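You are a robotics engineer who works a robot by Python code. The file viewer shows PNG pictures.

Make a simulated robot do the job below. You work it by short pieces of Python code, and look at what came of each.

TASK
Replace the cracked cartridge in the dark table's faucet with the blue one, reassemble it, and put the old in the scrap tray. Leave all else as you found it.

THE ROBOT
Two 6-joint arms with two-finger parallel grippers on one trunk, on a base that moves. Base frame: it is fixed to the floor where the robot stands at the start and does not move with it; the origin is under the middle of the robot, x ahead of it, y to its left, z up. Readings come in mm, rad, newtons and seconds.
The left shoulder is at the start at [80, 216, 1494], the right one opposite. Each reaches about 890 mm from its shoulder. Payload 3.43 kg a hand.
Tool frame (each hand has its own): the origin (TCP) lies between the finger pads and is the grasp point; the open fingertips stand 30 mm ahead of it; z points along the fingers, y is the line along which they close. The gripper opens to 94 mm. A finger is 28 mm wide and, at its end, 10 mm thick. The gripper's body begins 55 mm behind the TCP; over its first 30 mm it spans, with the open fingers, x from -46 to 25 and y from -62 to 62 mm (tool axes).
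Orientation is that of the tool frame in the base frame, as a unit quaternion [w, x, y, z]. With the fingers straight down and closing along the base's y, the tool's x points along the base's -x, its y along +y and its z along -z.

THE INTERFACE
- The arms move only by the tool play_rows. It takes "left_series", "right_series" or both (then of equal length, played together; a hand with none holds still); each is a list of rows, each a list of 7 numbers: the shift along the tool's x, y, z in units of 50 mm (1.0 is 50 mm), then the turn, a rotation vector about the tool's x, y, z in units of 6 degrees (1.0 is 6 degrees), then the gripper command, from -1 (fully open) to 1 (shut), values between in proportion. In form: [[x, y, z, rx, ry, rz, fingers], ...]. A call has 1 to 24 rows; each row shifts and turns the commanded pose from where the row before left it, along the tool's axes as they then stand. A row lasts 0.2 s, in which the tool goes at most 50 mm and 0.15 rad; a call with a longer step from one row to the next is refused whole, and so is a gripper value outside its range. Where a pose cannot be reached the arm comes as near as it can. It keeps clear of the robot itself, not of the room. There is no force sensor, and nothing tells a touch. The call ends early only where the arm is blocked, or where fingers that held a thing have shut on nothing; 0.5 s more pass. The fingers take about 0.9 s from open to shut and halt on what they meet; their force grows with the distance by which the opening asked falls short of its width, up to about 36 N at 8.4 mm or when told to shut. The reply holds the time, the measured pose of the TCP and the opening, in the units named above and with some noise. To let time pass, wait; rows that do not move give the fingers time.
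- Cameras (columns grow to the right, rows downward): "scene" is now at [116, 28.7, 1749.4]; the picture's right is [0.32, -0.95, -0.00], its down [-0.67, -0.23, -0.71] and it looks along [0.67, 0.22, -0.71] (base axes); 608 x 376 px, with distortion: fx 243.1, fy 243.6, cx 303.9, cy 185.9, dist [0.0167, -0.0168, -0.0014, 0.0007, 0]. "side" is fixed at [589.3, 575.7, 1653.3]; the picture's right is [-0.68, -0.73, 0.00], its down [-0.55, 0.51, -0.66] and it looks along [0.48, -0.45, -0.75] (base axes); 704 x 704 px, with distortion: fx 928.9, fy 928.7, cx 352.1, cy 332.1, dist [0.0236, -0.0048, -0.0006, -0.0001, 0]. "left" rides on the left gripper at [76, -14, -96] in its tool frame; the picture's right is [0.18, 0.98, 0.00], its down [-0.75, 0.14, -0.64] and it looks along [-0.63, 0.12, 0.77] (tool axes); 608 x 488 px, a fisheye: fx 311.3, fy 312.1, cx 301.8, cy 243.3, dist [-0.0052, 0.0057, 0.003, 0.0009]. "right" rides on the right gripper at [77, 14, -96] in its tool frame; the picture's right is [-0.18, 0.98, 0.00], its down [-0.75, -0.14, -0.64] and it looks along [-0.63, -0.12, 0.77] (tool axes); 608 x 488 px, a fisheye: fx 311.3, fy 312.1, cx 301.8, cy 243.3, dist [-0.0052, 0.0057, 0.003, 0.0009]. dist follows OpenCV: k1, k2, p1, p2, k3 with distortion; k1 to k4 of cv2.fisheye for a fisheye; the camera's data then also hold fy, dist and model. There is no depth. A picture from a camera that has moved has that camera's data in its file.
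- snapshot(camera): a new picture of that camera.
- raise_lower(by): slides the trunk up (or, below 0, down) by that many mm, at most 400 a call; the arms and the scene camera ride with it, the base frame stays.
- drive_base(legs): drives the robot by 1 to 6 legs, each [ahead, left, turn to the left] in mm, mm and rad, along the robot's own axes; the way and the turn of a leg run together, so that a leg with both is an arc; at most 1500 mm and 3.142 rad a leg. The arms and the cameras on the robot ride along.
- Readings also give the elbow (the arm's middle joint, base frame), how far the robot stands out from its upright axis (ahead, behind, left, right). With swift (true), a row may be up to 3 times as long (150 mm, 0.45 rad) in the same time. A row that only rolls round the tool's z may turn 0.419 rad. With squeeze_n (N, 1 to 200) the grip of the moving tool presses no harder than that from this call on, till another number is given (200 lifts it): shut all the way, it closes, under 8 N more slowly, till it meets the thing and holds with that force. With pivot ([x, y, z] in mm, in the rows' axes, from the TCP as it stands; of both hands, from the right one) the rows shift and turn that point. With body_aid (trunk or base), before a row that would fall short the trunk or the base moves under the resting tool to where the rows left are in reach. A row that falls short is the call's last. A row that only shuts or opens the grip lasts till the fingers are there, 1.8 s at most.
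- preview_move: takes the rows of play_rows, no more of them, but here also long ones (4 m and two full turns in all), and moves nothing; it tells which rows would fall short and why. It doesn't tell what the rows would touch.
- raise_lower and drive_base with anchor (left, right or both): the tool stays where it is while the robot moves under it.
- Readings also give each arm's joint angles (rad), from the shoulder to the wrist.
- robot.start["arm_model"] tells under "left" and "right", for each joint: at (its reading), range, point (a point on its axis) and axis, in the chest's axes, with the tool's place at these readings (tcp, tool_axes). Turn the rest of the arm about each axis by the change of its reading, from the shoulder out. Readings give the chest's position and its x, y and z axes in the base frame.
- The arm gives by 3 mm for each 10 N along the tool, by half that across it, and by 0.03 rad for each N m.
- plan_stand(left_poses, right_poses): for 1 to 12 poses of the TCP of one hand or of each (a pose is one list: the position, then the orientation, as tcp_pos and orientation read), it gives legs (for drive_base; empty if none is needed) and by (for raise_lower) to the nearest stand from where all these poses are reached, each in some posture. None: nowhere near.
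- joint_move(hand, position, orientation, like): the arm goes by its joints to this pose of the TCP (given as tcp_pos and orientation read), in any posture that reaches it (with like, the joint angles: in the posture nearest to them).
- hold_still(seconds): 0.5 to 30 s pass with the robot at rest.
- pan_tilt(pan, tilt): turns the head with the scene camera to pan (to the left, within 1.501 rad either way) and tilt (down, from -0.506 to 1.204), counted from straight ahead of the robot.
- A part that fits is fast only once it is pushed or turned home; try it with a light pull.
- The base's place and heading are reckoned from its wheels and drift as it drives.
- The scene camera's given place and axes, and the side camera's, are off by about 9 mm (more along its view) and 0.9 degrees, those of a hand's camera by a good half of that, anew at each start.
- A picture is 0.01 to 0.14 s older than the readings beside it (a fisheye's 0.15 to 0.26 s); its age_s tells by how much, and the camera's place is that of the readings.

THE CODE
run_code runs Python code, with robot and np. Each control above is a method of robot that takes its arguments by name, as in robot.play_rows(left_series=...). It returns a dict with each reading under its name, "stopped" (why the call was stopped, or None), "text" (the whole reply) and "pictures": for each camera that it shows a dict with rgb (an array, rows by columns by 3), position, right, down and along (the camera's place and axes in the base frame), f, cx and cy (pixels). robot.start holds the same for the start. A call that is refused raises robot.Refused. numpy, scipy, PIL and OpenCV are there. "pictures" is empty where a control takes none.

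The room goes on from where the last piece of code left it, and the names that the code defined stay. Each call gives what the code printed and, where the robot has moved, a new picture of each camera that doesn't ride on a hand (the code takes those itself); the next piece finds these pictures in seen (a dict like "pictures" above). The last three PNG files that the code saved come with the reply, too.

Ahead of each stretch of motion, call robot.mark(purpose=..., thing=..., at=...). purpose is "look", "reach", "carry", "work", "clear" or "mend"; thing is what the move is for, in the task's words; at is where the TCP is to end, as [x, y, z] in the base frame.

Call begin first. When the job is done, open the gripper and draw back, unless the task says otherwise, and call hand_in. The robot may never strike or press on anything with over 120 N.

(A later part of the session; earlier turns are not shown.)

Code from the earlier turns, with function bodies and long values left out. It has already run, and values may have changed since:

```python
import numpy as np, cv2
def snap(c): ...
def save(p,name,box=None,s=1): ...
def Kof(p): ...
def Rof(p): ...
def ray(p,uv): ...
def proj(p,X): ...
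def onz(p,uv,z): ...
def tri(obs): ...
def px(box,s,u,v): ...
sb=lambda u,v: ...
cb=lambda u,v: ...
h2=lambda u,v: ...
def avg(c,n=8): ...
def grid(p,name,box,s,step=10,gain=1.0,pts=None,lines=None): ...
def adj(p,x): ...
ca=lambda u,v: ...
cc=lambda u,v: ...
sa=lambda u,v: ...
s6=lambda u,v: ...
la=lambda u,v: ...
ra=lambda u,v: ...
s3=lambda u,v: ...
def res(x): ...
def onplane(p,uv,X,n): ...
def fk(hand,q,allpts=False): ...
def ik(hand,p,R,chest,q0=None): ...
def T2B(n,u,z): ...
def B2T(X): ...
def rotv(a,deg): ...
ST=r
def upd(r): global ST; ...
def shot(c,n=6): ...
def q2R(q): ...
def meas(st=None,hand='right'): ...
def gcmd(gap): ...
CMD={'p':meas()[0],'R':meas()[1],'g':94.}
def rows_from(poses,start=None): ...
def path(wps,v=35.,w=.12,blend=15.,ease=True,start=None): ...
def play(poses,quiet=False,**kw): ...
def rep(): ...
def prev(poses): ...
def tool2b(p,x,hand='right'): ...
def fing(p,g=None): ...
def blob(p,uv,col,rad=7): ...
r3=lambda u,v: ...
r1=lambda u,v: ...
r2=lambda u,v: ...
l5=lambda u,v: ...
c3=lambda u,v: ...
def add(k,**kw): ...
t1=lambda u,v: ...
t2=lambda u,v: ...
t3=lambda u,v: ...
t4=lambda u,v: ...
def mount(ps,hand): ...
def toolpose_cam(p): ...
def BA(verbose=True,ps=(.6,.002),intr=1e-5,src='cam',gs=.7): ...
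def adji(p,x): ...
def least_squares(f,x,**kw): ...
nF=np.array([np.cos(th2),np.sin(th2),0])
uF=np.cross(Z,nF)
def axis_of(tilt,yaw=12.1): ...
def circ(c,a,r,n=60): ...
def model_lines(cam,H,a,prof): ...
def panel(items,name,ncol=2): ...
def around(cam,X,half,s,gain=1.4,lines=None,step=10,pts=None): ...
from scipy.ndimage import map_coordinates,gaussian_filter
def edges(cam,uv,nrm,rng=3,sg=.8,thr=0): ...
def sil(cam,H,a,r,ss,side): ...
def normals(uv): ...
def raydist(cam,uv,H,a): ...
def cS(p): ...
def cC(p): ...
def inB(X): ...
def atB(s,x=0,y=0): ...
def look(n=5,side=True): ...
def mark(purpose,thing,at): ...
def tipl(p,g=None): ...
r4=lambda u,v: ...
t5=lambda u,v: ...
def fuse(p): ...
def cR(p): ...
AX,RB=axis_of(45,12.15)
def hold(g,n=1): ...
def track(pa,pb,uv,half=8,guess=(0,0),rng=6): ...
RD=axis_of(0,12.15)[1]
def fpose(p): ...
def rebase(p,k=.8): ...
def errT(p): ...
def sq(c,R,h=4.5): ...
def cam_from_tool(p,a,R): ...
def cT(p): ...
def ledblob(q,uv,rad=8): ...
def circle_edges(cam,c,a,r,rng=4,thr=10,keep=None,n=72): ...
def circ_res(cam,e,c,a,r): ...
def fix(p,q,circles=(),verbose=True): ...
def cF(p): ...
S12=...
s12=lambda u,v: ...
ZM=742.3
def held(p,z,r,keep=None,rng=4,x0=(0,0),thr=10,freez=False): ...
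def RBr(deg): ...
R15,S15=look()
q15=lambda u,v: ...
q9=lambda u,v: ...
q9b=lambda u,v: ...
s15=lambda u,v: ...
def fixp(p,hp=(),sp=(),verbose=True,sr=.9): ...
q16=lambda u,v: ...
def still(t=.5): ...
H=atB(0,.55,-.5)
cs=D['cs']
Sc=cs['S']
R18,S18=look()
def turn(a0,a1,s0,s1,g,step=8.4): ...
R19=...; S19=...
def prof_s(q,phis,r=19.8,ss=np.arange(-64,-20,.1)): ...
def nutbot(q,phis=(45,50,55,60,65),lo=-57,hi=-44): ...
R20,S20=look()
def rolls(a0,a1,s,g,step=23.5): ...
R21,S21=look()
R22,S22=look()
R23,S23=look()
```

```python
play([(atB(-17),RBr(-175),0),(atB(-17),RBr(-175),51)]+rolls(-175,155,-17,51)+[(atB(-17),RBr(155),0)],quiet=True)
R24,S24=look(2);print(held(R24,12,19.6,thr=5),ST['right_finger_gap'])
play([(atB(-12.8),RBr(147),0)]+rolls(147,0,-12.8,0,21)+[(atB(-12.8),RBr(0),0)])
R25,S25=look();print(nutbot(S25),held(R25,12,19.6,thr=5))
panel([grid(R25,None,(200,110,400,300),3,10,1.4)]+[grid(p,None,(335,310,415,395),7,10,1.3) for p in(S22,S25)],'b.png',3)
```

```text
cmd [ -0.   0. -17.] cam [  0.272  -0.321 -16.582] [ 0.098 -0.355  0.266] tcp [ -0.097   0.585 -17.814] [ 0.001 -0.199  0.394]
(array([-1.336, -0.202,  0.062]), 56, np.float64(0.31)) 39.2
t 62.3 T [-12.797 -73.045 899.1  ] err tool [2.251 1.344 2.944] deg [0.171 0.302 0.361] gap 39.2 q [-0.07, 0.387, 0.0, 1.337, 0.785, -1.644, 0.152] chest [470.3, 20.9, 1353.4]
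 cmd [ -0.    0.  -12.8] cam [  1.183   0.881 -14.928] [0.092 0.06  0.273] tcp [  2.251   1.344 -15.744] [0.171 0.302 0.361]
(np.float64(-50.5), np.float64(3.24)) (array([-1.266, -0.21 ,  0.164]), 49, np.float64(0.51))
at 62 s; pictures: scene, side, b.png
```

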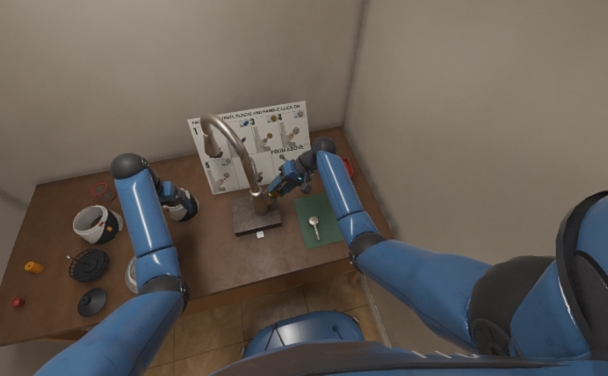

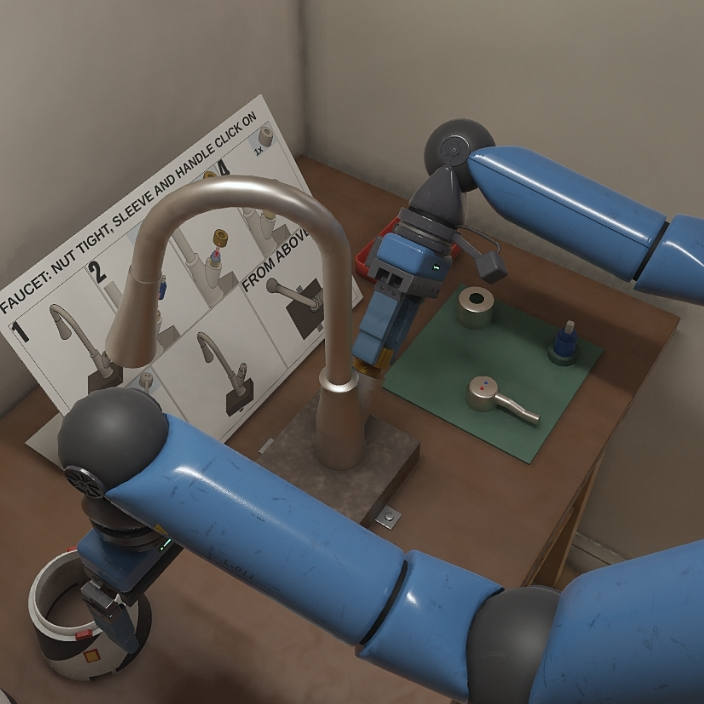

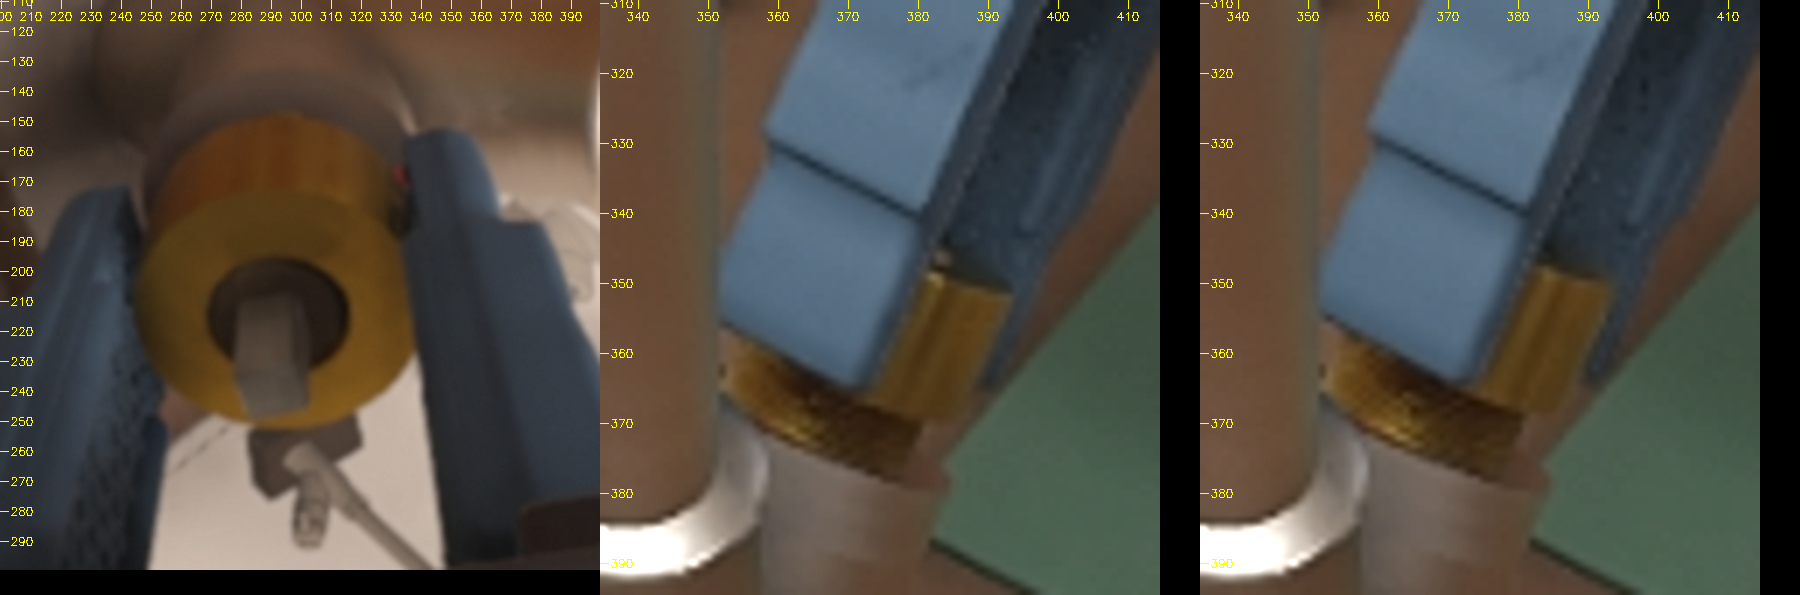

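```python
play([(atB(-11.8),RBr(-8),0)]+rolls(-8,-175,-11.8,0,21)+[(atB(-11.8),RBr(-175),0)])
R26,S26=look();print(nutbot(S26),held(R26,12,19.6,thr=5))
panel([grid(R26,None,(200,110,400,300),3,10,1.4)]+[grid(p,None,(335,310,415,395),7,10,1.3) for p in(S23,S26)],'b.png',3)
```

```text
t 64.6 T [ -9.554 -74.143 898.1  ] err tool [0.998 0.059 3.869] deg [-0.29   0.023  0.084] gap 39.2 q [-0.068, 0.391, 0.0, 1.333, 0.784, -1.642, -2.908] chest [470.8, 21.0, 1353.4]
 cmd [  0.    0.  -11.8] cam [  0.407  -1.242 -15.124] [-0.125 -0.107  0.09 ] tcp [ -0.989  -0.146 -15.669] [-0.29   0.023  0.084]
(np.float64(-49.7), np.float64(2.95)) (array([-1.331, -0.209,  0.11 ]), 59, np.float64(0.3))
at 65 s; pictures: scene, side, b.png
```

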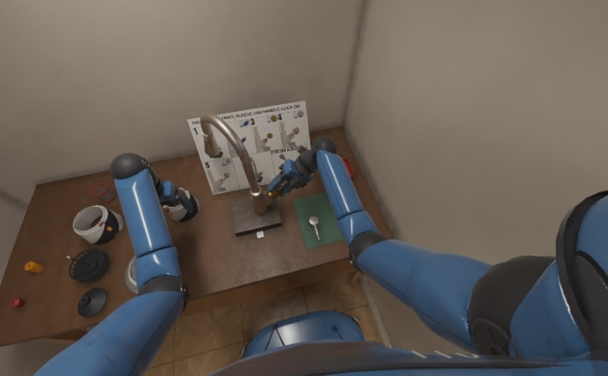

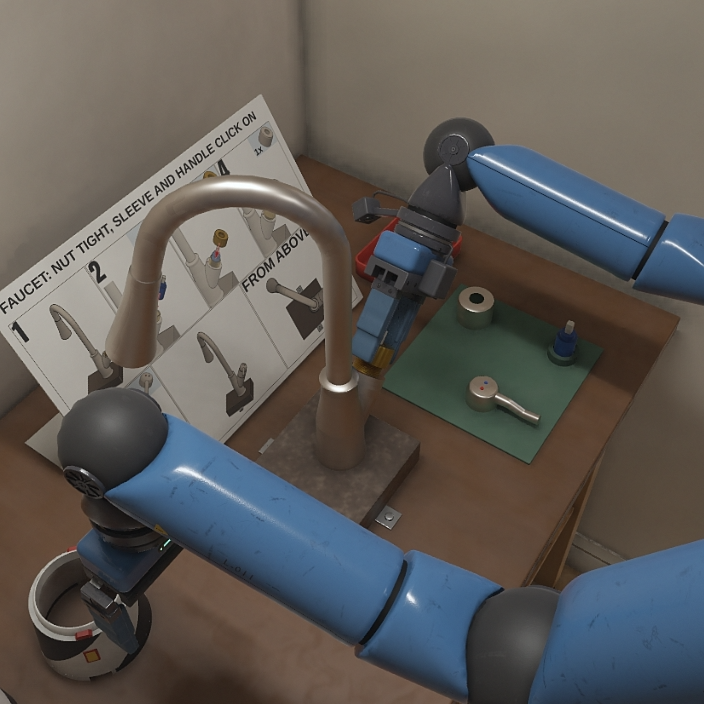

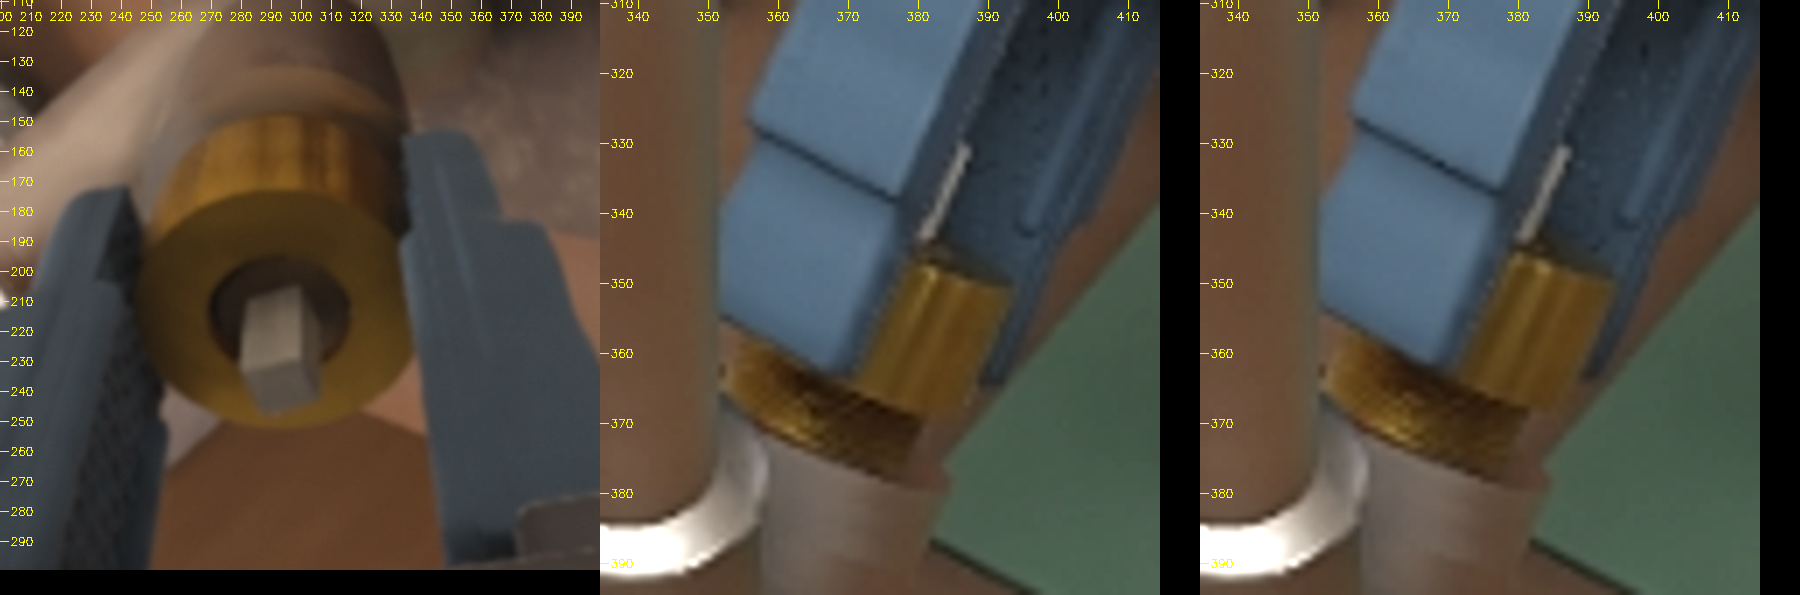

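```python
play([(atB(-15),RBr(-175),0),(atB(-15),RBr(-175),51)]+rolls(-175,155,-15,51)+[(atB(-15),RBr(155),0)],quiet=True)
R27,S27=look(2);print(held(R27,12,19.6,thr=5),ST['right_finger_gap'])
play([(atB(-11),RBr(147),0)]+rolls(147,0,-11,0,21)+[(atB(-11),RBr(0),0)])
R28,S28=look();print(nutbot(S28),held(R28,12,19.6,thr=5))
panel([grid(R28,None,(200,110,400,300),3,10,1.4)]+[grid(p,None,(335,310,415,395),7,10,1.3) for p in(S25,S28)],'b.png',3)
```

```text
cmd [ -0.   0. -15.] cam [ -0.341  -0.19  -14.167] [ 0.328 -0.098  0.192] tcp [  0.129   1.435 -14.139] [ 0.155 -0.247  0.165]
(array([-1.037, -0.101, -0.067]), 59, np.float64(0.35)) 39.2
t 72.0 T [ -9.206 -77.796 903.3  ] err tool [-1.327  0.948 -1.591] deg [-0.322 -0.019 -0.181] gap 39.2 q [-0.061, 0.394, 0.0, 1.337, 0.792, -1.649, 0.141] chest [469.9, 19.6, 1354.7]
 cmd [  0.   0. -11.] cam [-0.657  1.197 -9.908] [-0.123 -0.017 -0.234] tcp [-1.327  0.948 -9.409] [-0.322 -0.019 -0.181]
(np.float64(-45.4), np.float64(3.13)) (array([-0.972, -0.166,  0.003]), 50, np.float64(0.36))
at 72 s; pictures: scene, side, b.png
```

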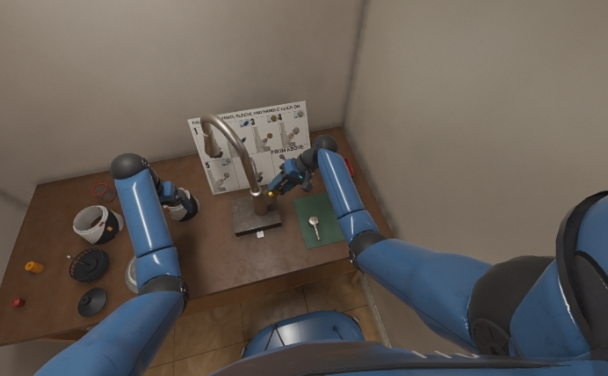

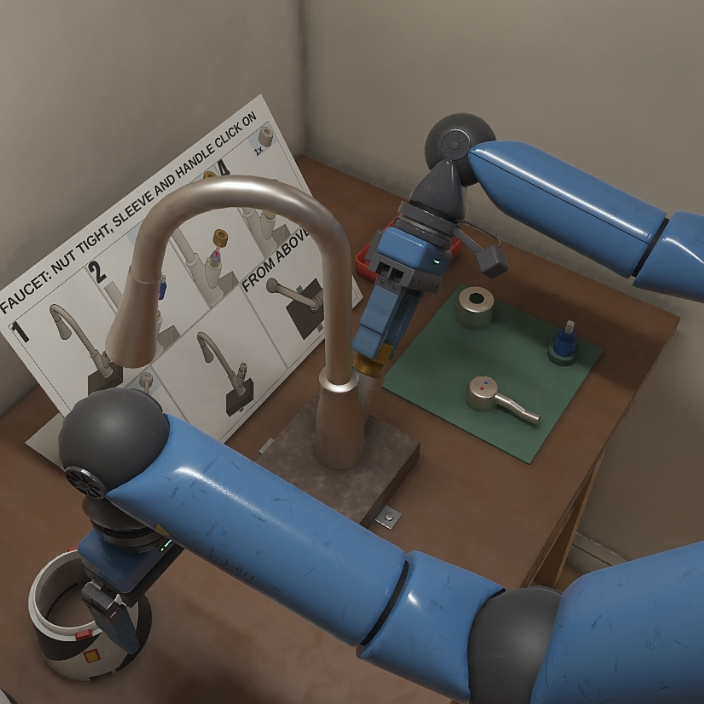

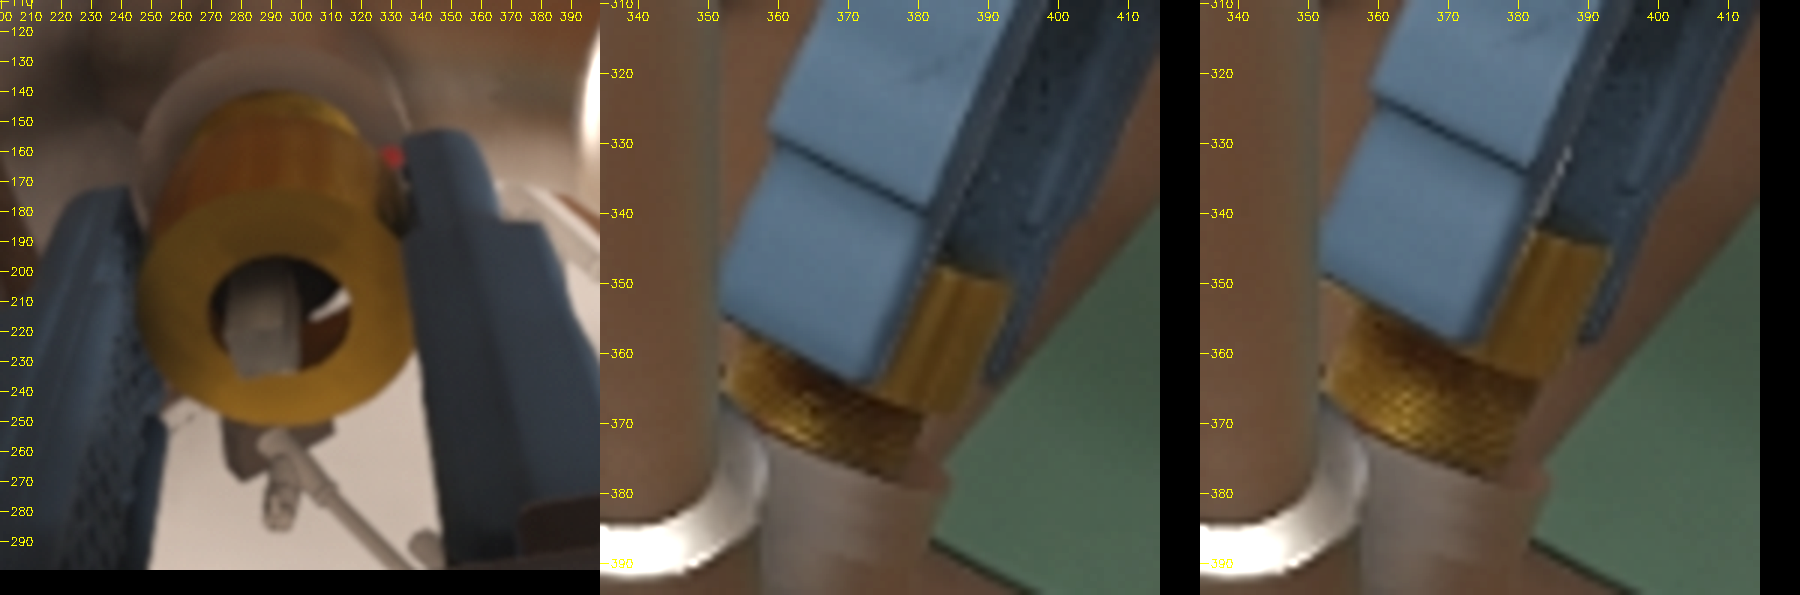

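```python
fix(R28,S28);CMD['p']=CMD['p']+.7*(R28['fix'][0]-CMD['p'])
PN=T2B(-25,-196,ZM+34.8)
mark('carry','faucet nut',PN)
play(path([(atB(34),RB,0,11)]))
R29,S29=look();fix(R29,S29);print(held(R29,12,19.6,thr=5))
panel([grid(R29,None,(220,80,380,270),4.4,10,1.4),grid(S29,None,(335,285,430,395),8,10,1.3)],'b.png',2)
```

```text
fix [ -0.77    1.769 -10.338] rot [-0.232  0.099 -0.117] read [-0.992  1.072 -9.658] dr [] side res [array([ 0.2 , -0.12]), array([0.08, 0.15])] n [1, 4] rms 0.52
t 73.6 T [ -11.116 -109.389  933.7  ] err tool [ 0.666  0.108 -0.424] deg [-0.288 -0.111  0.041] gap 39.2 q [0.007, 0.394, 0.0, 1.433, 0.81, -1.765, 0.169] chest [470.0, 19.5, 1354.7]
 cmd [ 0. -0. 34.] cam [ 0.935  0.828 35.332] [-0.268 -0.168 -0.063] tcp [ 0.666  0.108 34.424] [-0.288 -0.111  0.041]
fix [ 1.374  0.29  35.116] rot [-0.308 -0.185 -0.019] read [ 0.8    0.468 34.878] dr [] side res [array([-0.1 , -0.19]), array([-0.06,  0.16])] n [3, 4] rms 0.22
(array([-0.898, -0.047, -0.018]), 50, np.float64(0.35))
at 74 s; pictures: scene, side, b.png
```

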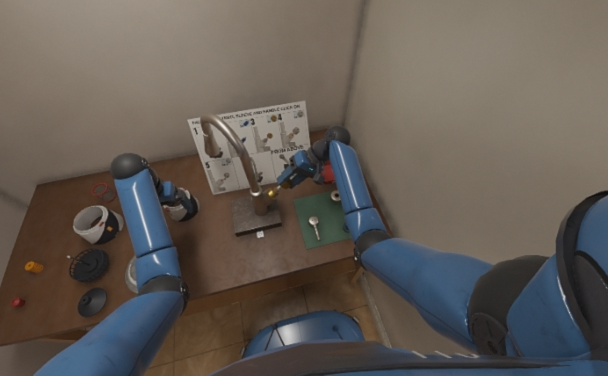

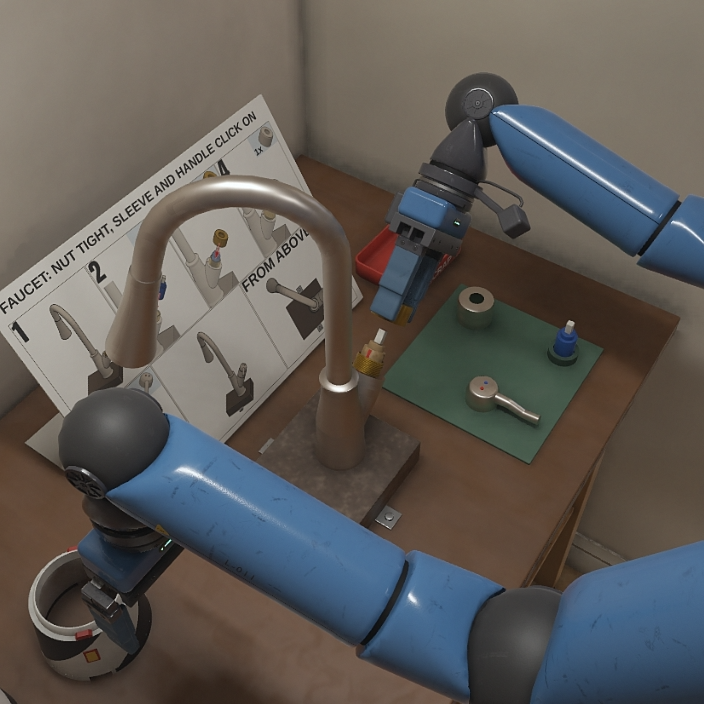

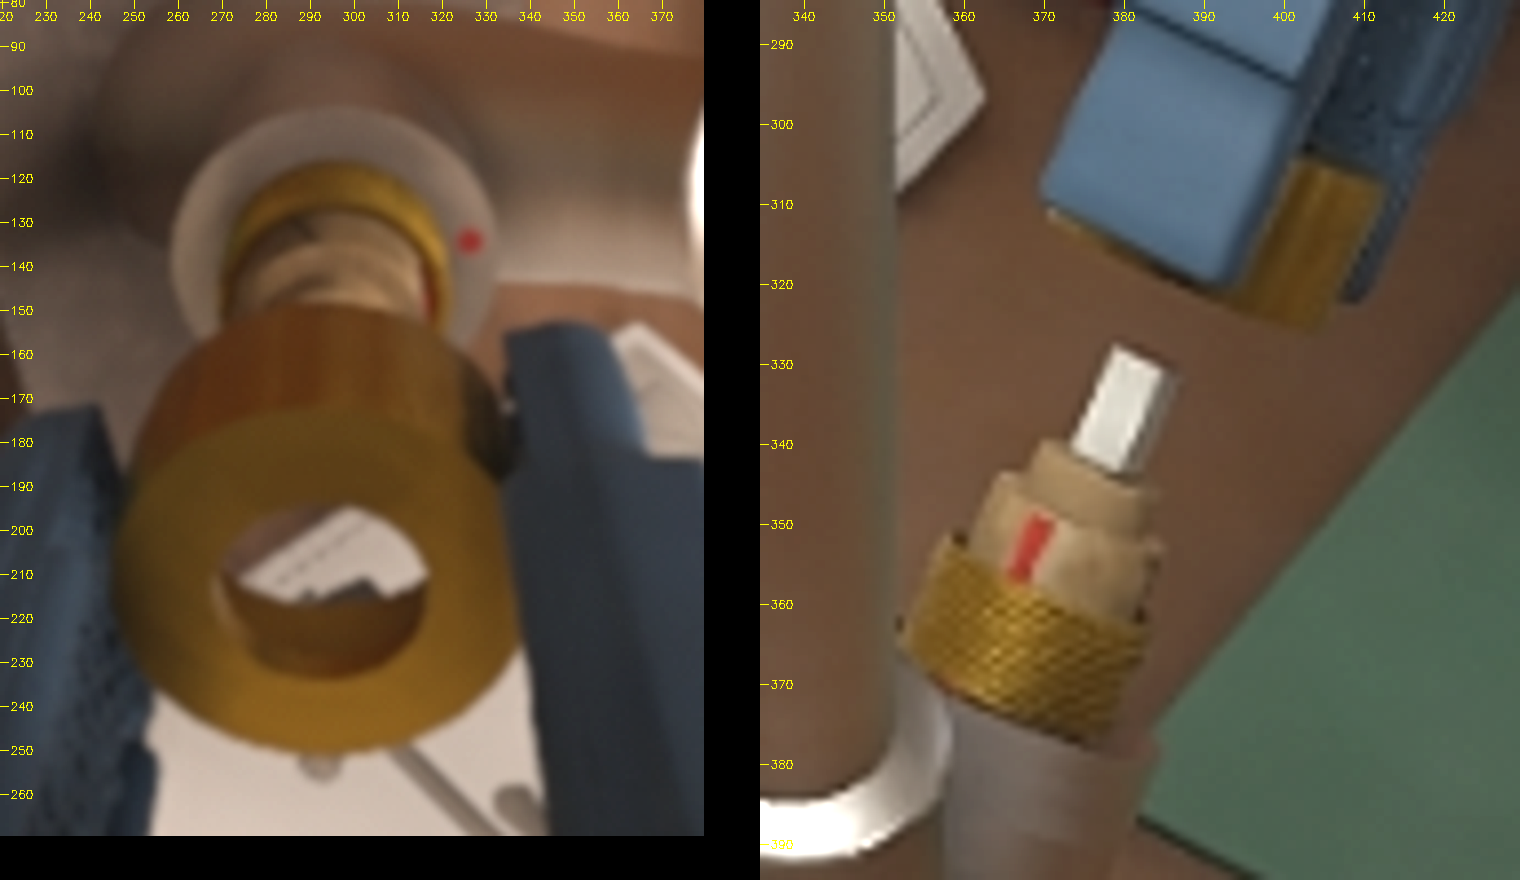

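```python
s29=lambda u,v:px((335,285),8,u-760,v)
for nm,q in[('nut bot R',(1322,333)),('nut bot L',(1047,215)),('nut top R',(1384,184)),('body top L',(1000,473)),('body top R',(1163,541)),('boss top L',(946,536)),('boss top R',(1155,628)),('boss bot R',(1110,740)),('neck L',(1042,439)),('neck R',(1158,488))]:
    print(nm,*raydist(Sc,[s29(*q)],H,AX))
PN=T2B(-25,-196,ZM+34.6)
ps=path([(T2B(-18,-172,910),rotv(nF,20)@RD,0),(PN+[0,0,55],RD,0),(PN+[0,0,10],RD,0,20),(PN+[0,0,1],RD,0,5)]);prev(ps)
play(ps)
R30,S30=look();print(errT(R30),B2T(fpose(R30)[0]),held(R30,12,19.6,thr=5))
```

```text
nut bot R [20.425] [-0.204]
nut bot L [-19.81] [-0.499]
nut top R [19.942] [21.554]
body top L [-11.708] [-35.282]
body top R [12.16] [-34.837]
boss top L [-14.995] [-46.152]
boss top R [15.918] [-46.173]
boss bot R [16.472] [-62.759]
neck L [-8.347] [-28.727]
neck R [8.657] [-28.491]
every row is in reach
t 76.4 T [ -25.529 -195.473  777.5  ] err tool [0.528 0.528 0.4  ] deg [-0.354  0.078  0.09 ] gap 39.2 q [-0.115, 0.363, 0.0, 1.183, 0.007, -1.546, 0.101] chest [469.9, 19.5, 1354.7]
 cmd [  14.776 -171.277  -14.526] cam [  14.619 -170.656  -13.765] [-0.31   0.146  0.078] tcp [  15.304 -171.186  -15.182] [-0.354  0.078  0.09 ]
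[-0.185  0.214  0.289] [ -25.186 -195.786  778.189] (array([-1.022, -0.003,  0.092]), 63, np.float64(0.16))
at 76 s; pictures: scene, side
```

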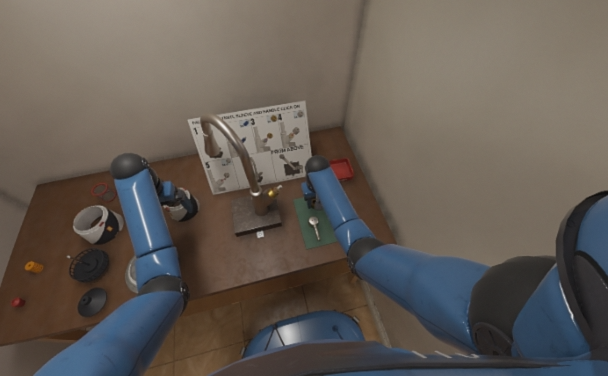

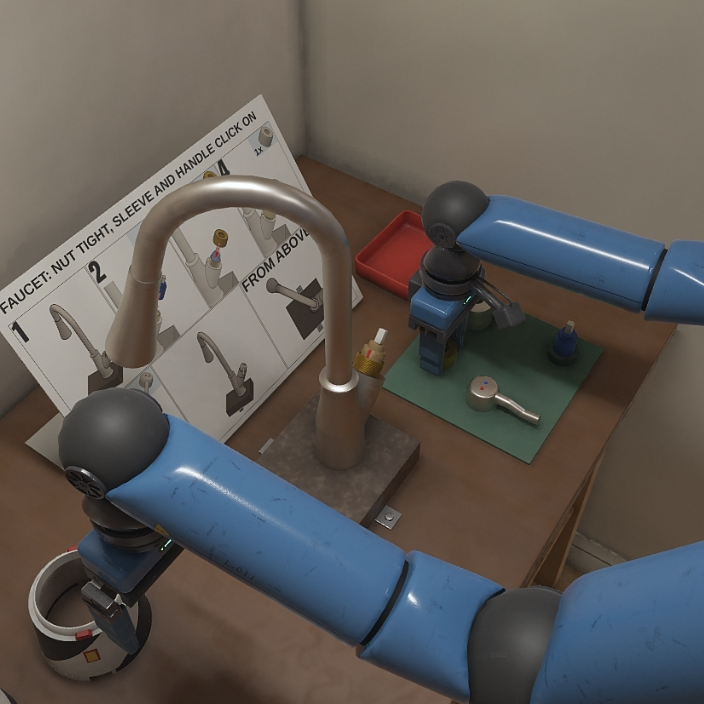

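```python
PN=CMD['p']-[0,0,.8]
play([(PN,RD,0),(PN,RD,54)])
R31,S31=look();print(held(R31,12,19.6,thr=5));NUT_REF=dict(p=PN.copy(),img=R31,true=fpose(R31))
ps=path([(CMD['p']+[0,0,55],RD,54,28),(T2B(-18,-172,905),rotv(nF,20)@RD,40),(atB(52),RB,26),(atB(26),RB,26,18)]);prev(ps)
mark('reach','cracked cartridge',atB(5.5))
play(ps+[ps[-1]])
R32,S32=look();fix(R32,S32,[(-62,23.3,lambda uv,m:uv[:,1]<m[1]+15)])
profc=[(-28.6,8.5),(-35,12),(-46.2,15.5),(-62,23.3)]
c=cF(R32);panel([around(c,atB(-38),55,7,lines=model_lines(c,H,AX,profc)+[proj(c,sq(atB(-12.5),RB,3.7))]),around(c,atB(-38),55,7,gain=1.7)],'a.png')
```

```text
t 77.5 T [ -24.978 -195.284  777.3  ] err tool [-0.024  0.716 -0.2  ] deg [0.09 0.24 0.09] gap 53.8 q [-0.119, 0.367, 0.0, 1.176, -0.002, -1.548, 0.105] chest [469.9, 19.5, 1354.7]
 cmd [  14.776 -171.842  -15.092] cam [  13.724 -170.471  -14.821] [0.28  0.34  0.092] tcp [  14.752 -171.195  -15.457] [0.09 0.24 0.09]
(array([-0.173, -0.001,  0.004]), 72, np.float64(0.11))
every row is in reach
t 80.2 T [ -12.403 -103.901  927.6  ] err tool [ 1.938 -0.323 -0.228] deg [-0.227  0.322  0.22 ] gap 25.7 q [-0.007, 0.396, 0.0, 1.414, 0.805, -1.747, 0.168] chest [469.9, 19.4, 1354.7]
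 cmd [ 0.  0. 26.] cam [ 0.967 -0.397 26.045] [-0.128  0.192  0.2  ] tcp [ 1.938 -0.323 26.228] [-0.227  0.322  0.22 ]
fix [ 0.963 -0.169 26.255] rot [-0.282  0.102  0.218] read [ 1.453 -0.36  26.136] dr [0.557] side res [array([-0.08, -0.09]), array([-0.53, -0.18])] n [32, 3, 4] rms 0.15
at 80 s; pictures: scene, side, a.png
```

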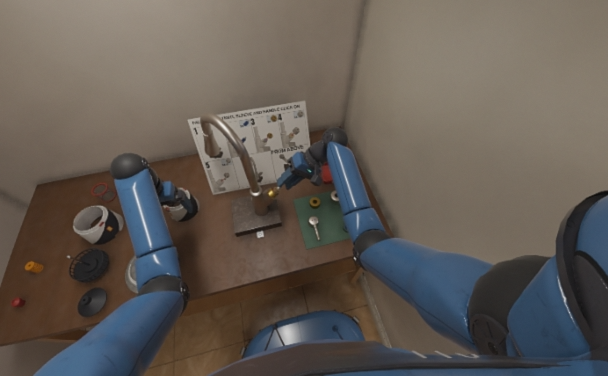

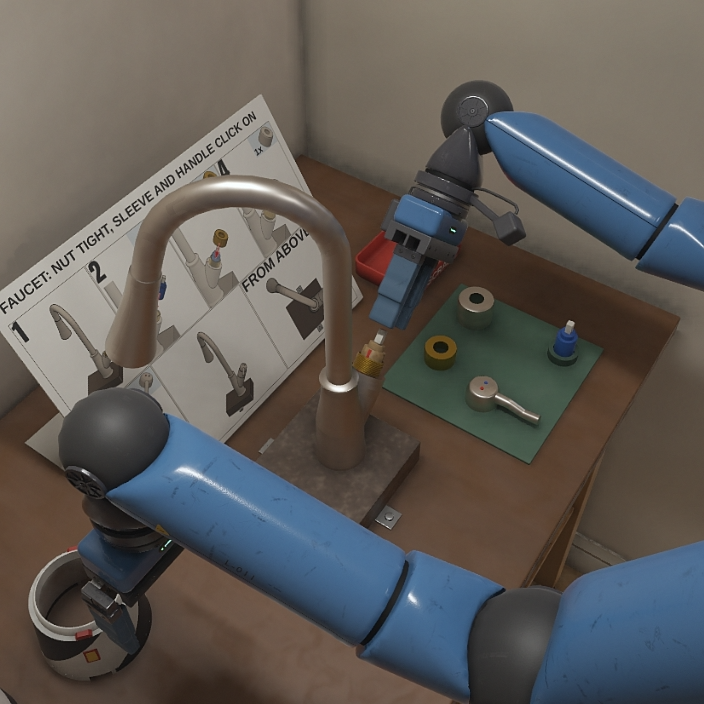

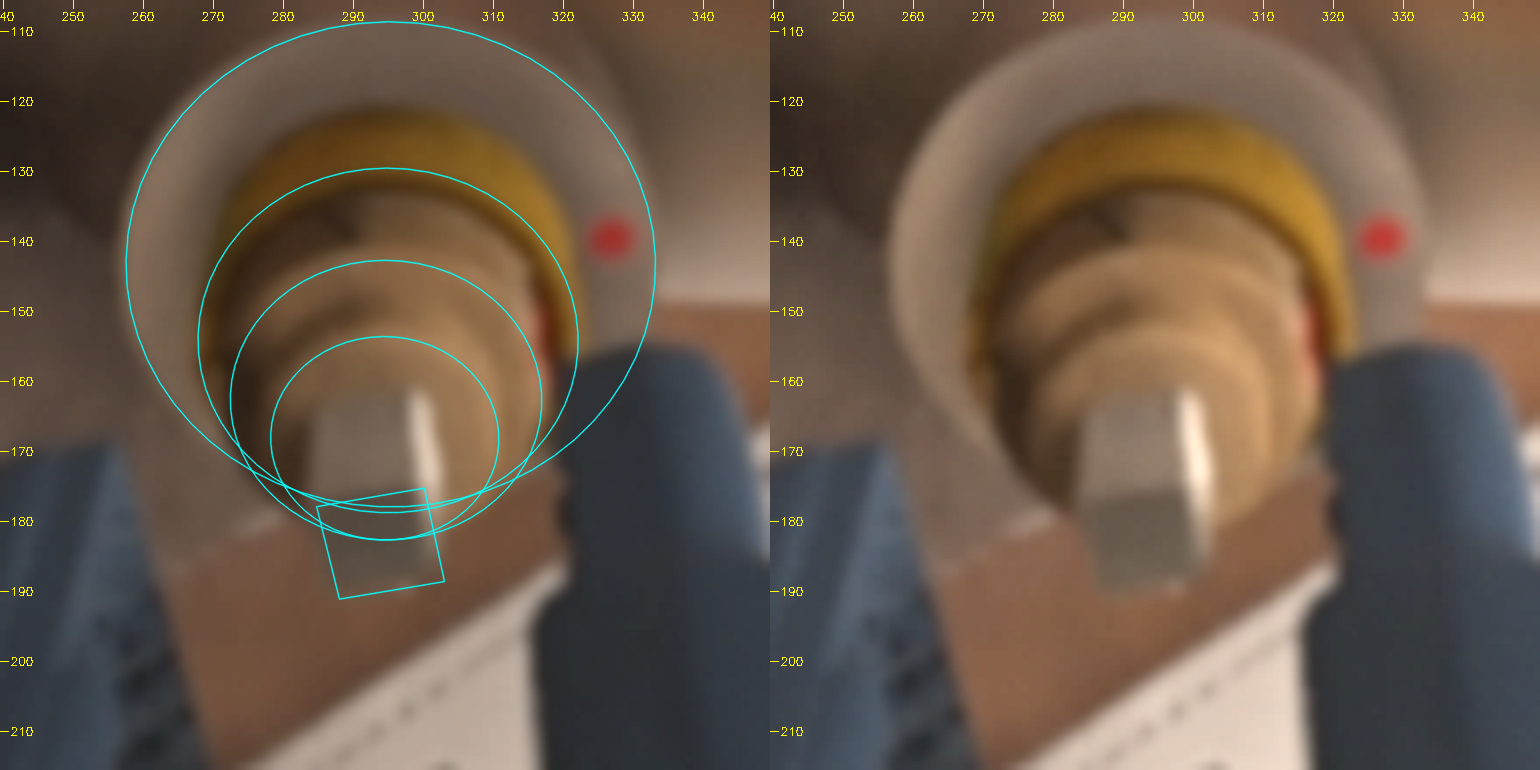

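```python
RDOT=onplane(c,blob(R32,(327,139.7),'r',6),atB(-61.7),AX);print(inB(RDOT))
CMD['p']=R32['fix'][0]+.2*RB[:,1]
ps=path([(atB(5.5),RB,20,9)]);play(ps+[(atB(5.5),RB,0)])
R33,S33=look();fix(R33,S33,[(-62,23.8,lambda uv,m:uv[:,1]<m[1]-5)])
if 5<ST['right_finger_gap']<12:
    mark('work','cracked cartridge',atB(48))
    ps=path([(atB(22),RB,0,5),(atB(48),RB,0,9)]);play(ps+[ps[-1]])
    R34,S34=look();fix(R34,S34,[(-62,23.8,lambda uv,m:uv[:,1]<m[1]+10)])
    panel([grid(p,None,(230,85,360,235),5.5,10,1.5) for p in(R33,R34)],'a.png')
    panel([grid(p,None,(335,285,430,395),8,10,1.3) for p in(S33,S34)],'b.png')
```

```text
[  0.068  19.708 -61.7  ]
t 81.7 T [-10.55  -88.449 911.7  ] err tool [ 0.045 -0.643  1.438] deg [-0.068 -0.001 -0.161] gap 6.5 q [-0.038, 0.394, 0.0, 1.368, 0.792, -1.689, 0.152] chest [470.0, 19.6, 1354.7]
 cmd [ 0.  -0.   5.5] cam [-0.179  0.19   5.287] [-0.007 -0.079 -0.121] tcp [ 0.045 -0.643  4.062] [-0.068 -0.001 -0.161]
fix [-0.727  0.242  4.494] rot [-0.056 -0.094 -0.149] read [-0.067 -0.226  4.674] dr [0.133] side res [array([-0.09, -0.12])] n [24, 1, 4] rms 0.14
t 83.8 T [ -10.954 -118.727  943.2  ] err tool [0.528 0.222 0.256] deg [-0.068 -0.001 -0.161] gap 6.5 q [0.023, 0.407, 0.0, 1.447, 0.812, -1.796, 0.175] chest [470.0, 19.5, 1354.7]
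 cmd [-0.  0. 48.] cam [-0.733  0.667 49.126] [ 0.047 -0.066 -0.229] tcp [ 0.528  0.222 47.744] [-0.068 -0.001 -0.161]
fix [-0.97   0.548 48.173] rot [-0.102 -0.139 -0.17 ] read [-0.103  0.445 48.435] dr [0.14] side res [array([-0.15, -0.14])] n [31, 5, 4] rms 0.14
at 84 s; pictures: scene, side, a.png, b.png
```

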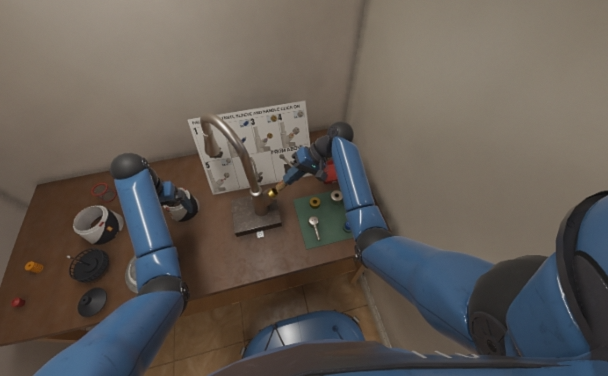

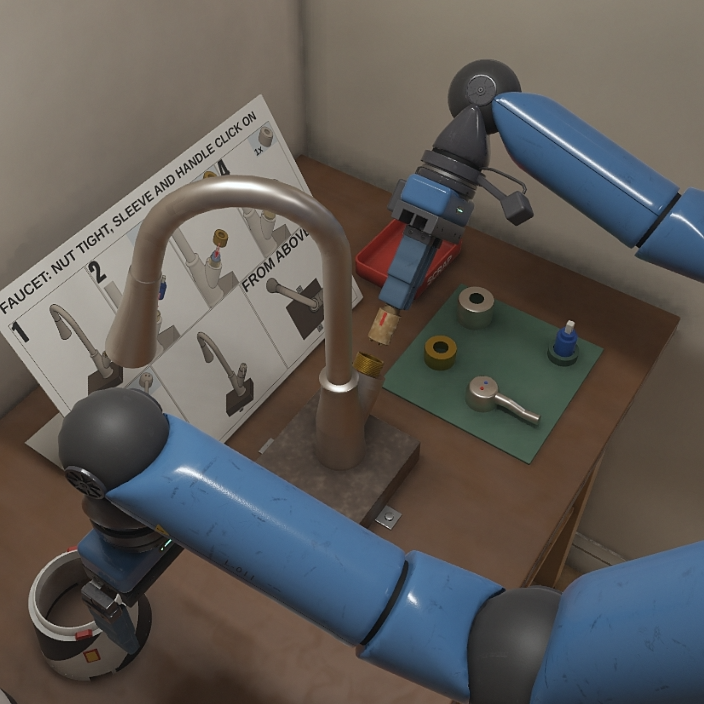

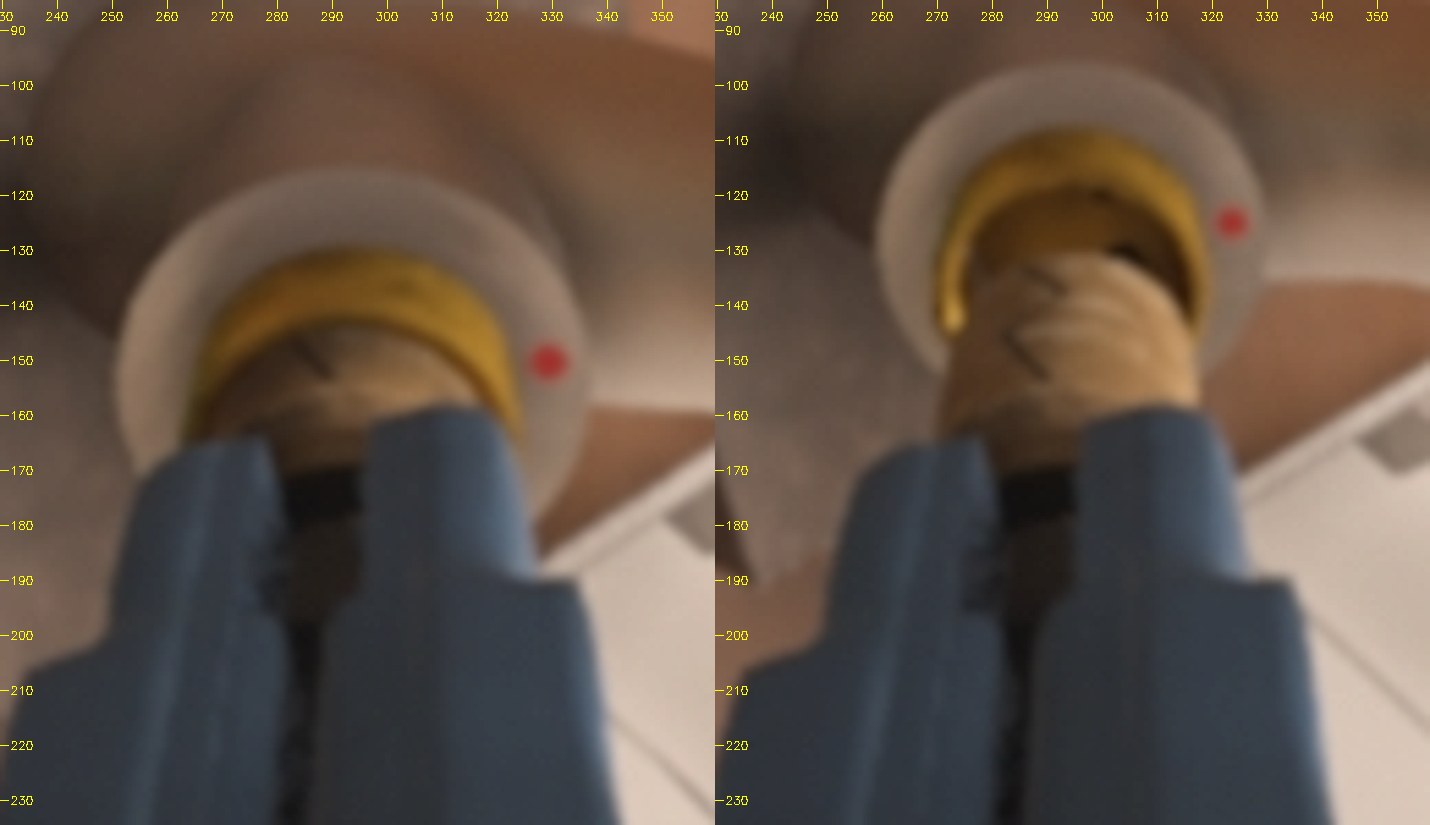

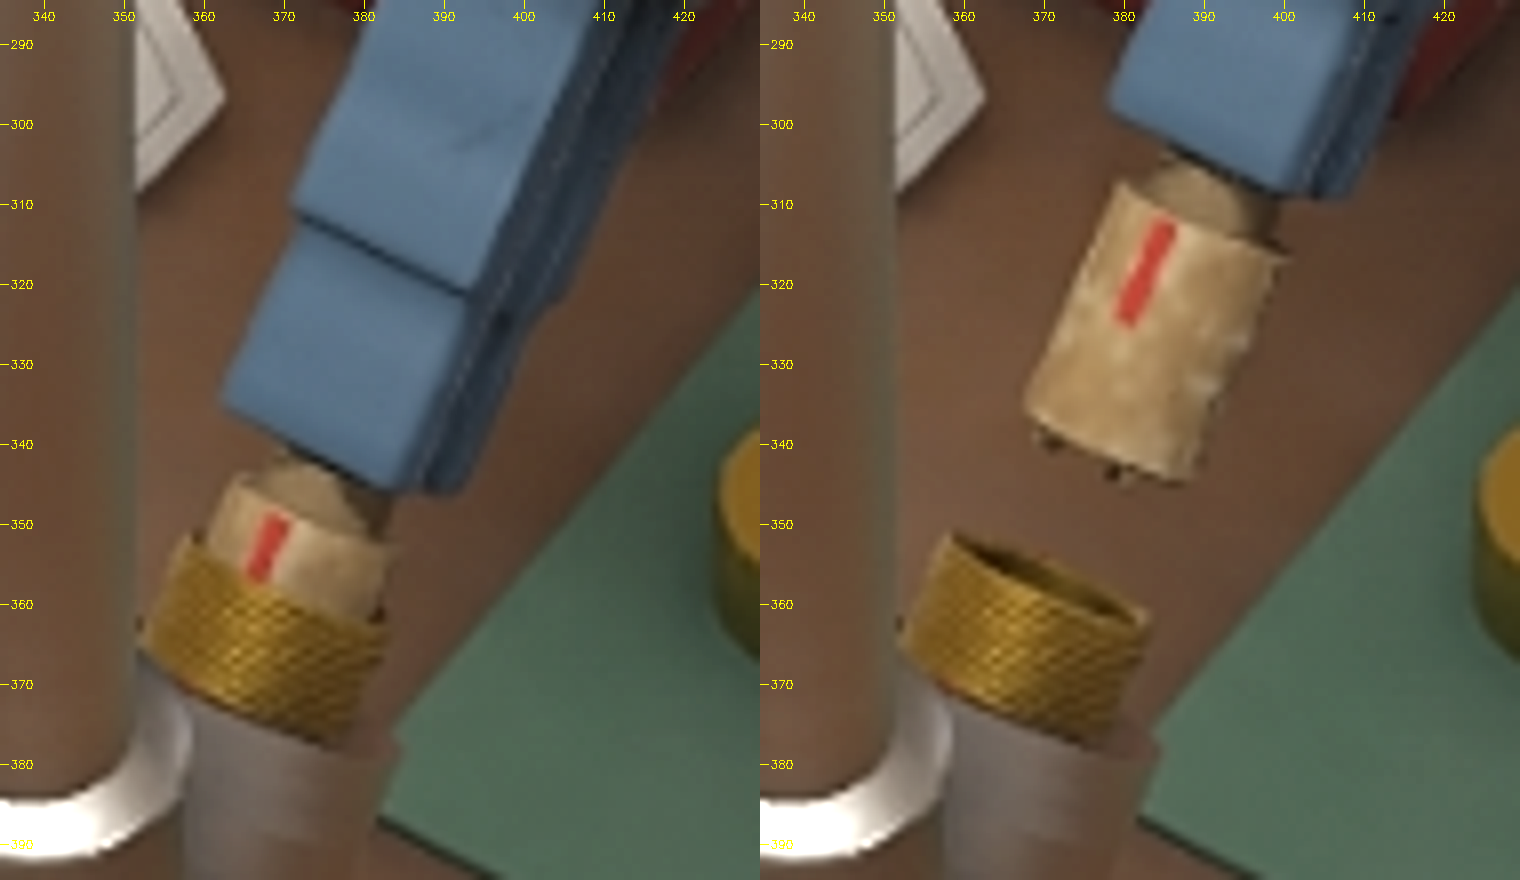

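```python
for nm,q in[('bot L',(1023,409)),('bot R',(1190,482)),('top L',(1117,178)),('top R',(1290,257)),('pin',(1050,451)),('pin',(1112,482))]:
    print(nm,*raydist(Sc,[s29(*q)],H,AX))
tc=[B2T(onz(Sc,sb(*q),765)) for q in[(425,38),(655,148),(448,358),(215,240)]];print(tc)
print(B2T(tri([(Sc,sb(435,196)),(cs['R1'],h2(522,365))])[0]))
RT=rotv(nF,7)@rotv(uF,-6)@RD
foot=T2B(100,-315,744.5);PT=foot-73.5*RT[:,2];print(B2T(PT))
ch=(np.array(ST['chest position']),np.array(ST['chest axes']).T)
print(ik('right',PT,RT,ch),B2T(PT-205*RT[:,2]))
ps=path([(T2B(20,-205,930),rotv(nF,28)@rotv(uF,-3)@RD,0),(PT+[0,0,55],RT,0),(PT+[0,0,10],RT,0,20),(PT+[0,0,1],RT,0,5)]);prev(ps)
```

```text
bot L [-12.322] [-26.005]
bot R [12.281] [-25.976]
top L [-13.17] [7.859]
top R [12.373] [7.444]
pin [-6.707] [-29.793]
pin [2.646] [-30.274]
[array([ 148.781, -389.266,  765.   ]), array([  51.877, -385.085,  765.   ]), array([  58.323, -258.557,  765.   ]), array([ 153.346, -261.604,  765.   ])]
[  99.29  -318.756  767.564]
[  92.333 -323.922  817.053]
(array([ 0.164,  0.771,  0.   ,  0.593,  0.144, -1.284, -0.207]), np.float64(2.2737367544323206e-13)) [  70.948 -348.805 1019.41 ]
every row is in reach
at 84 s; pictures: scene, side
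```

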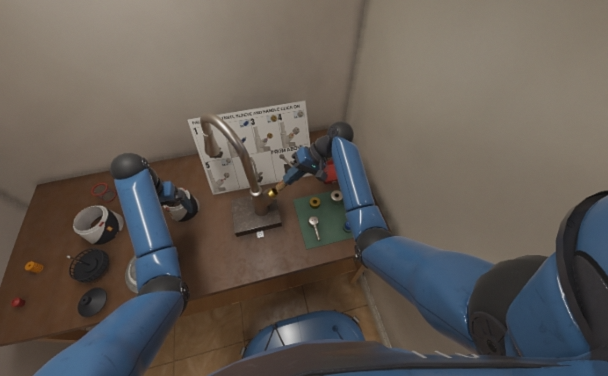

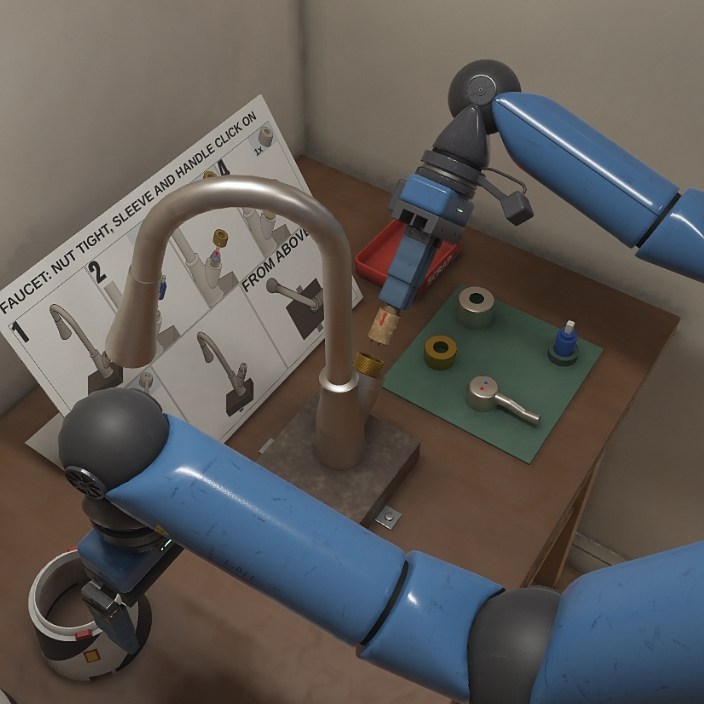

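```python
mark('carry','cracked cartridge',PT)
play(ps)
R35,S35=look();print(errT(R35),B2T(fpose(R35)[0]))
print(track(R34,R35,(289,146),9))
panel([grid(R35,None,(130,0,470,300),2.5,20,1.4),grid(S35,None,(345,185,475,310),6,10,1.3)],'a.png')
```

```text
t 86.4 T [  93.02  -325.053  817.8  ] err tool [-0.669 -1.155  0.184] deg [-0.347  0.039 -0.179] gap 6.5 q [0.166, 0.77, 0.0, 0.602, 0.148, -1.295, -0.211] chest [469.8, 19.5, 1354.8]
 cmd [-102.221 -233.556  104.537] cam [-102.474 -232.524  105.177] [-0.157 -0.035 -0.021] tcp [-102.906 -234.535  105.16 ] [-0.347  0.039 -0.179]
[ 0.469 -0.427  0.465] [  92.802 -324.348  818.517]
(array([0.75, 0.25]), 0.9267122745513916)
at 86 s; pictures: scene, side, a.png
```

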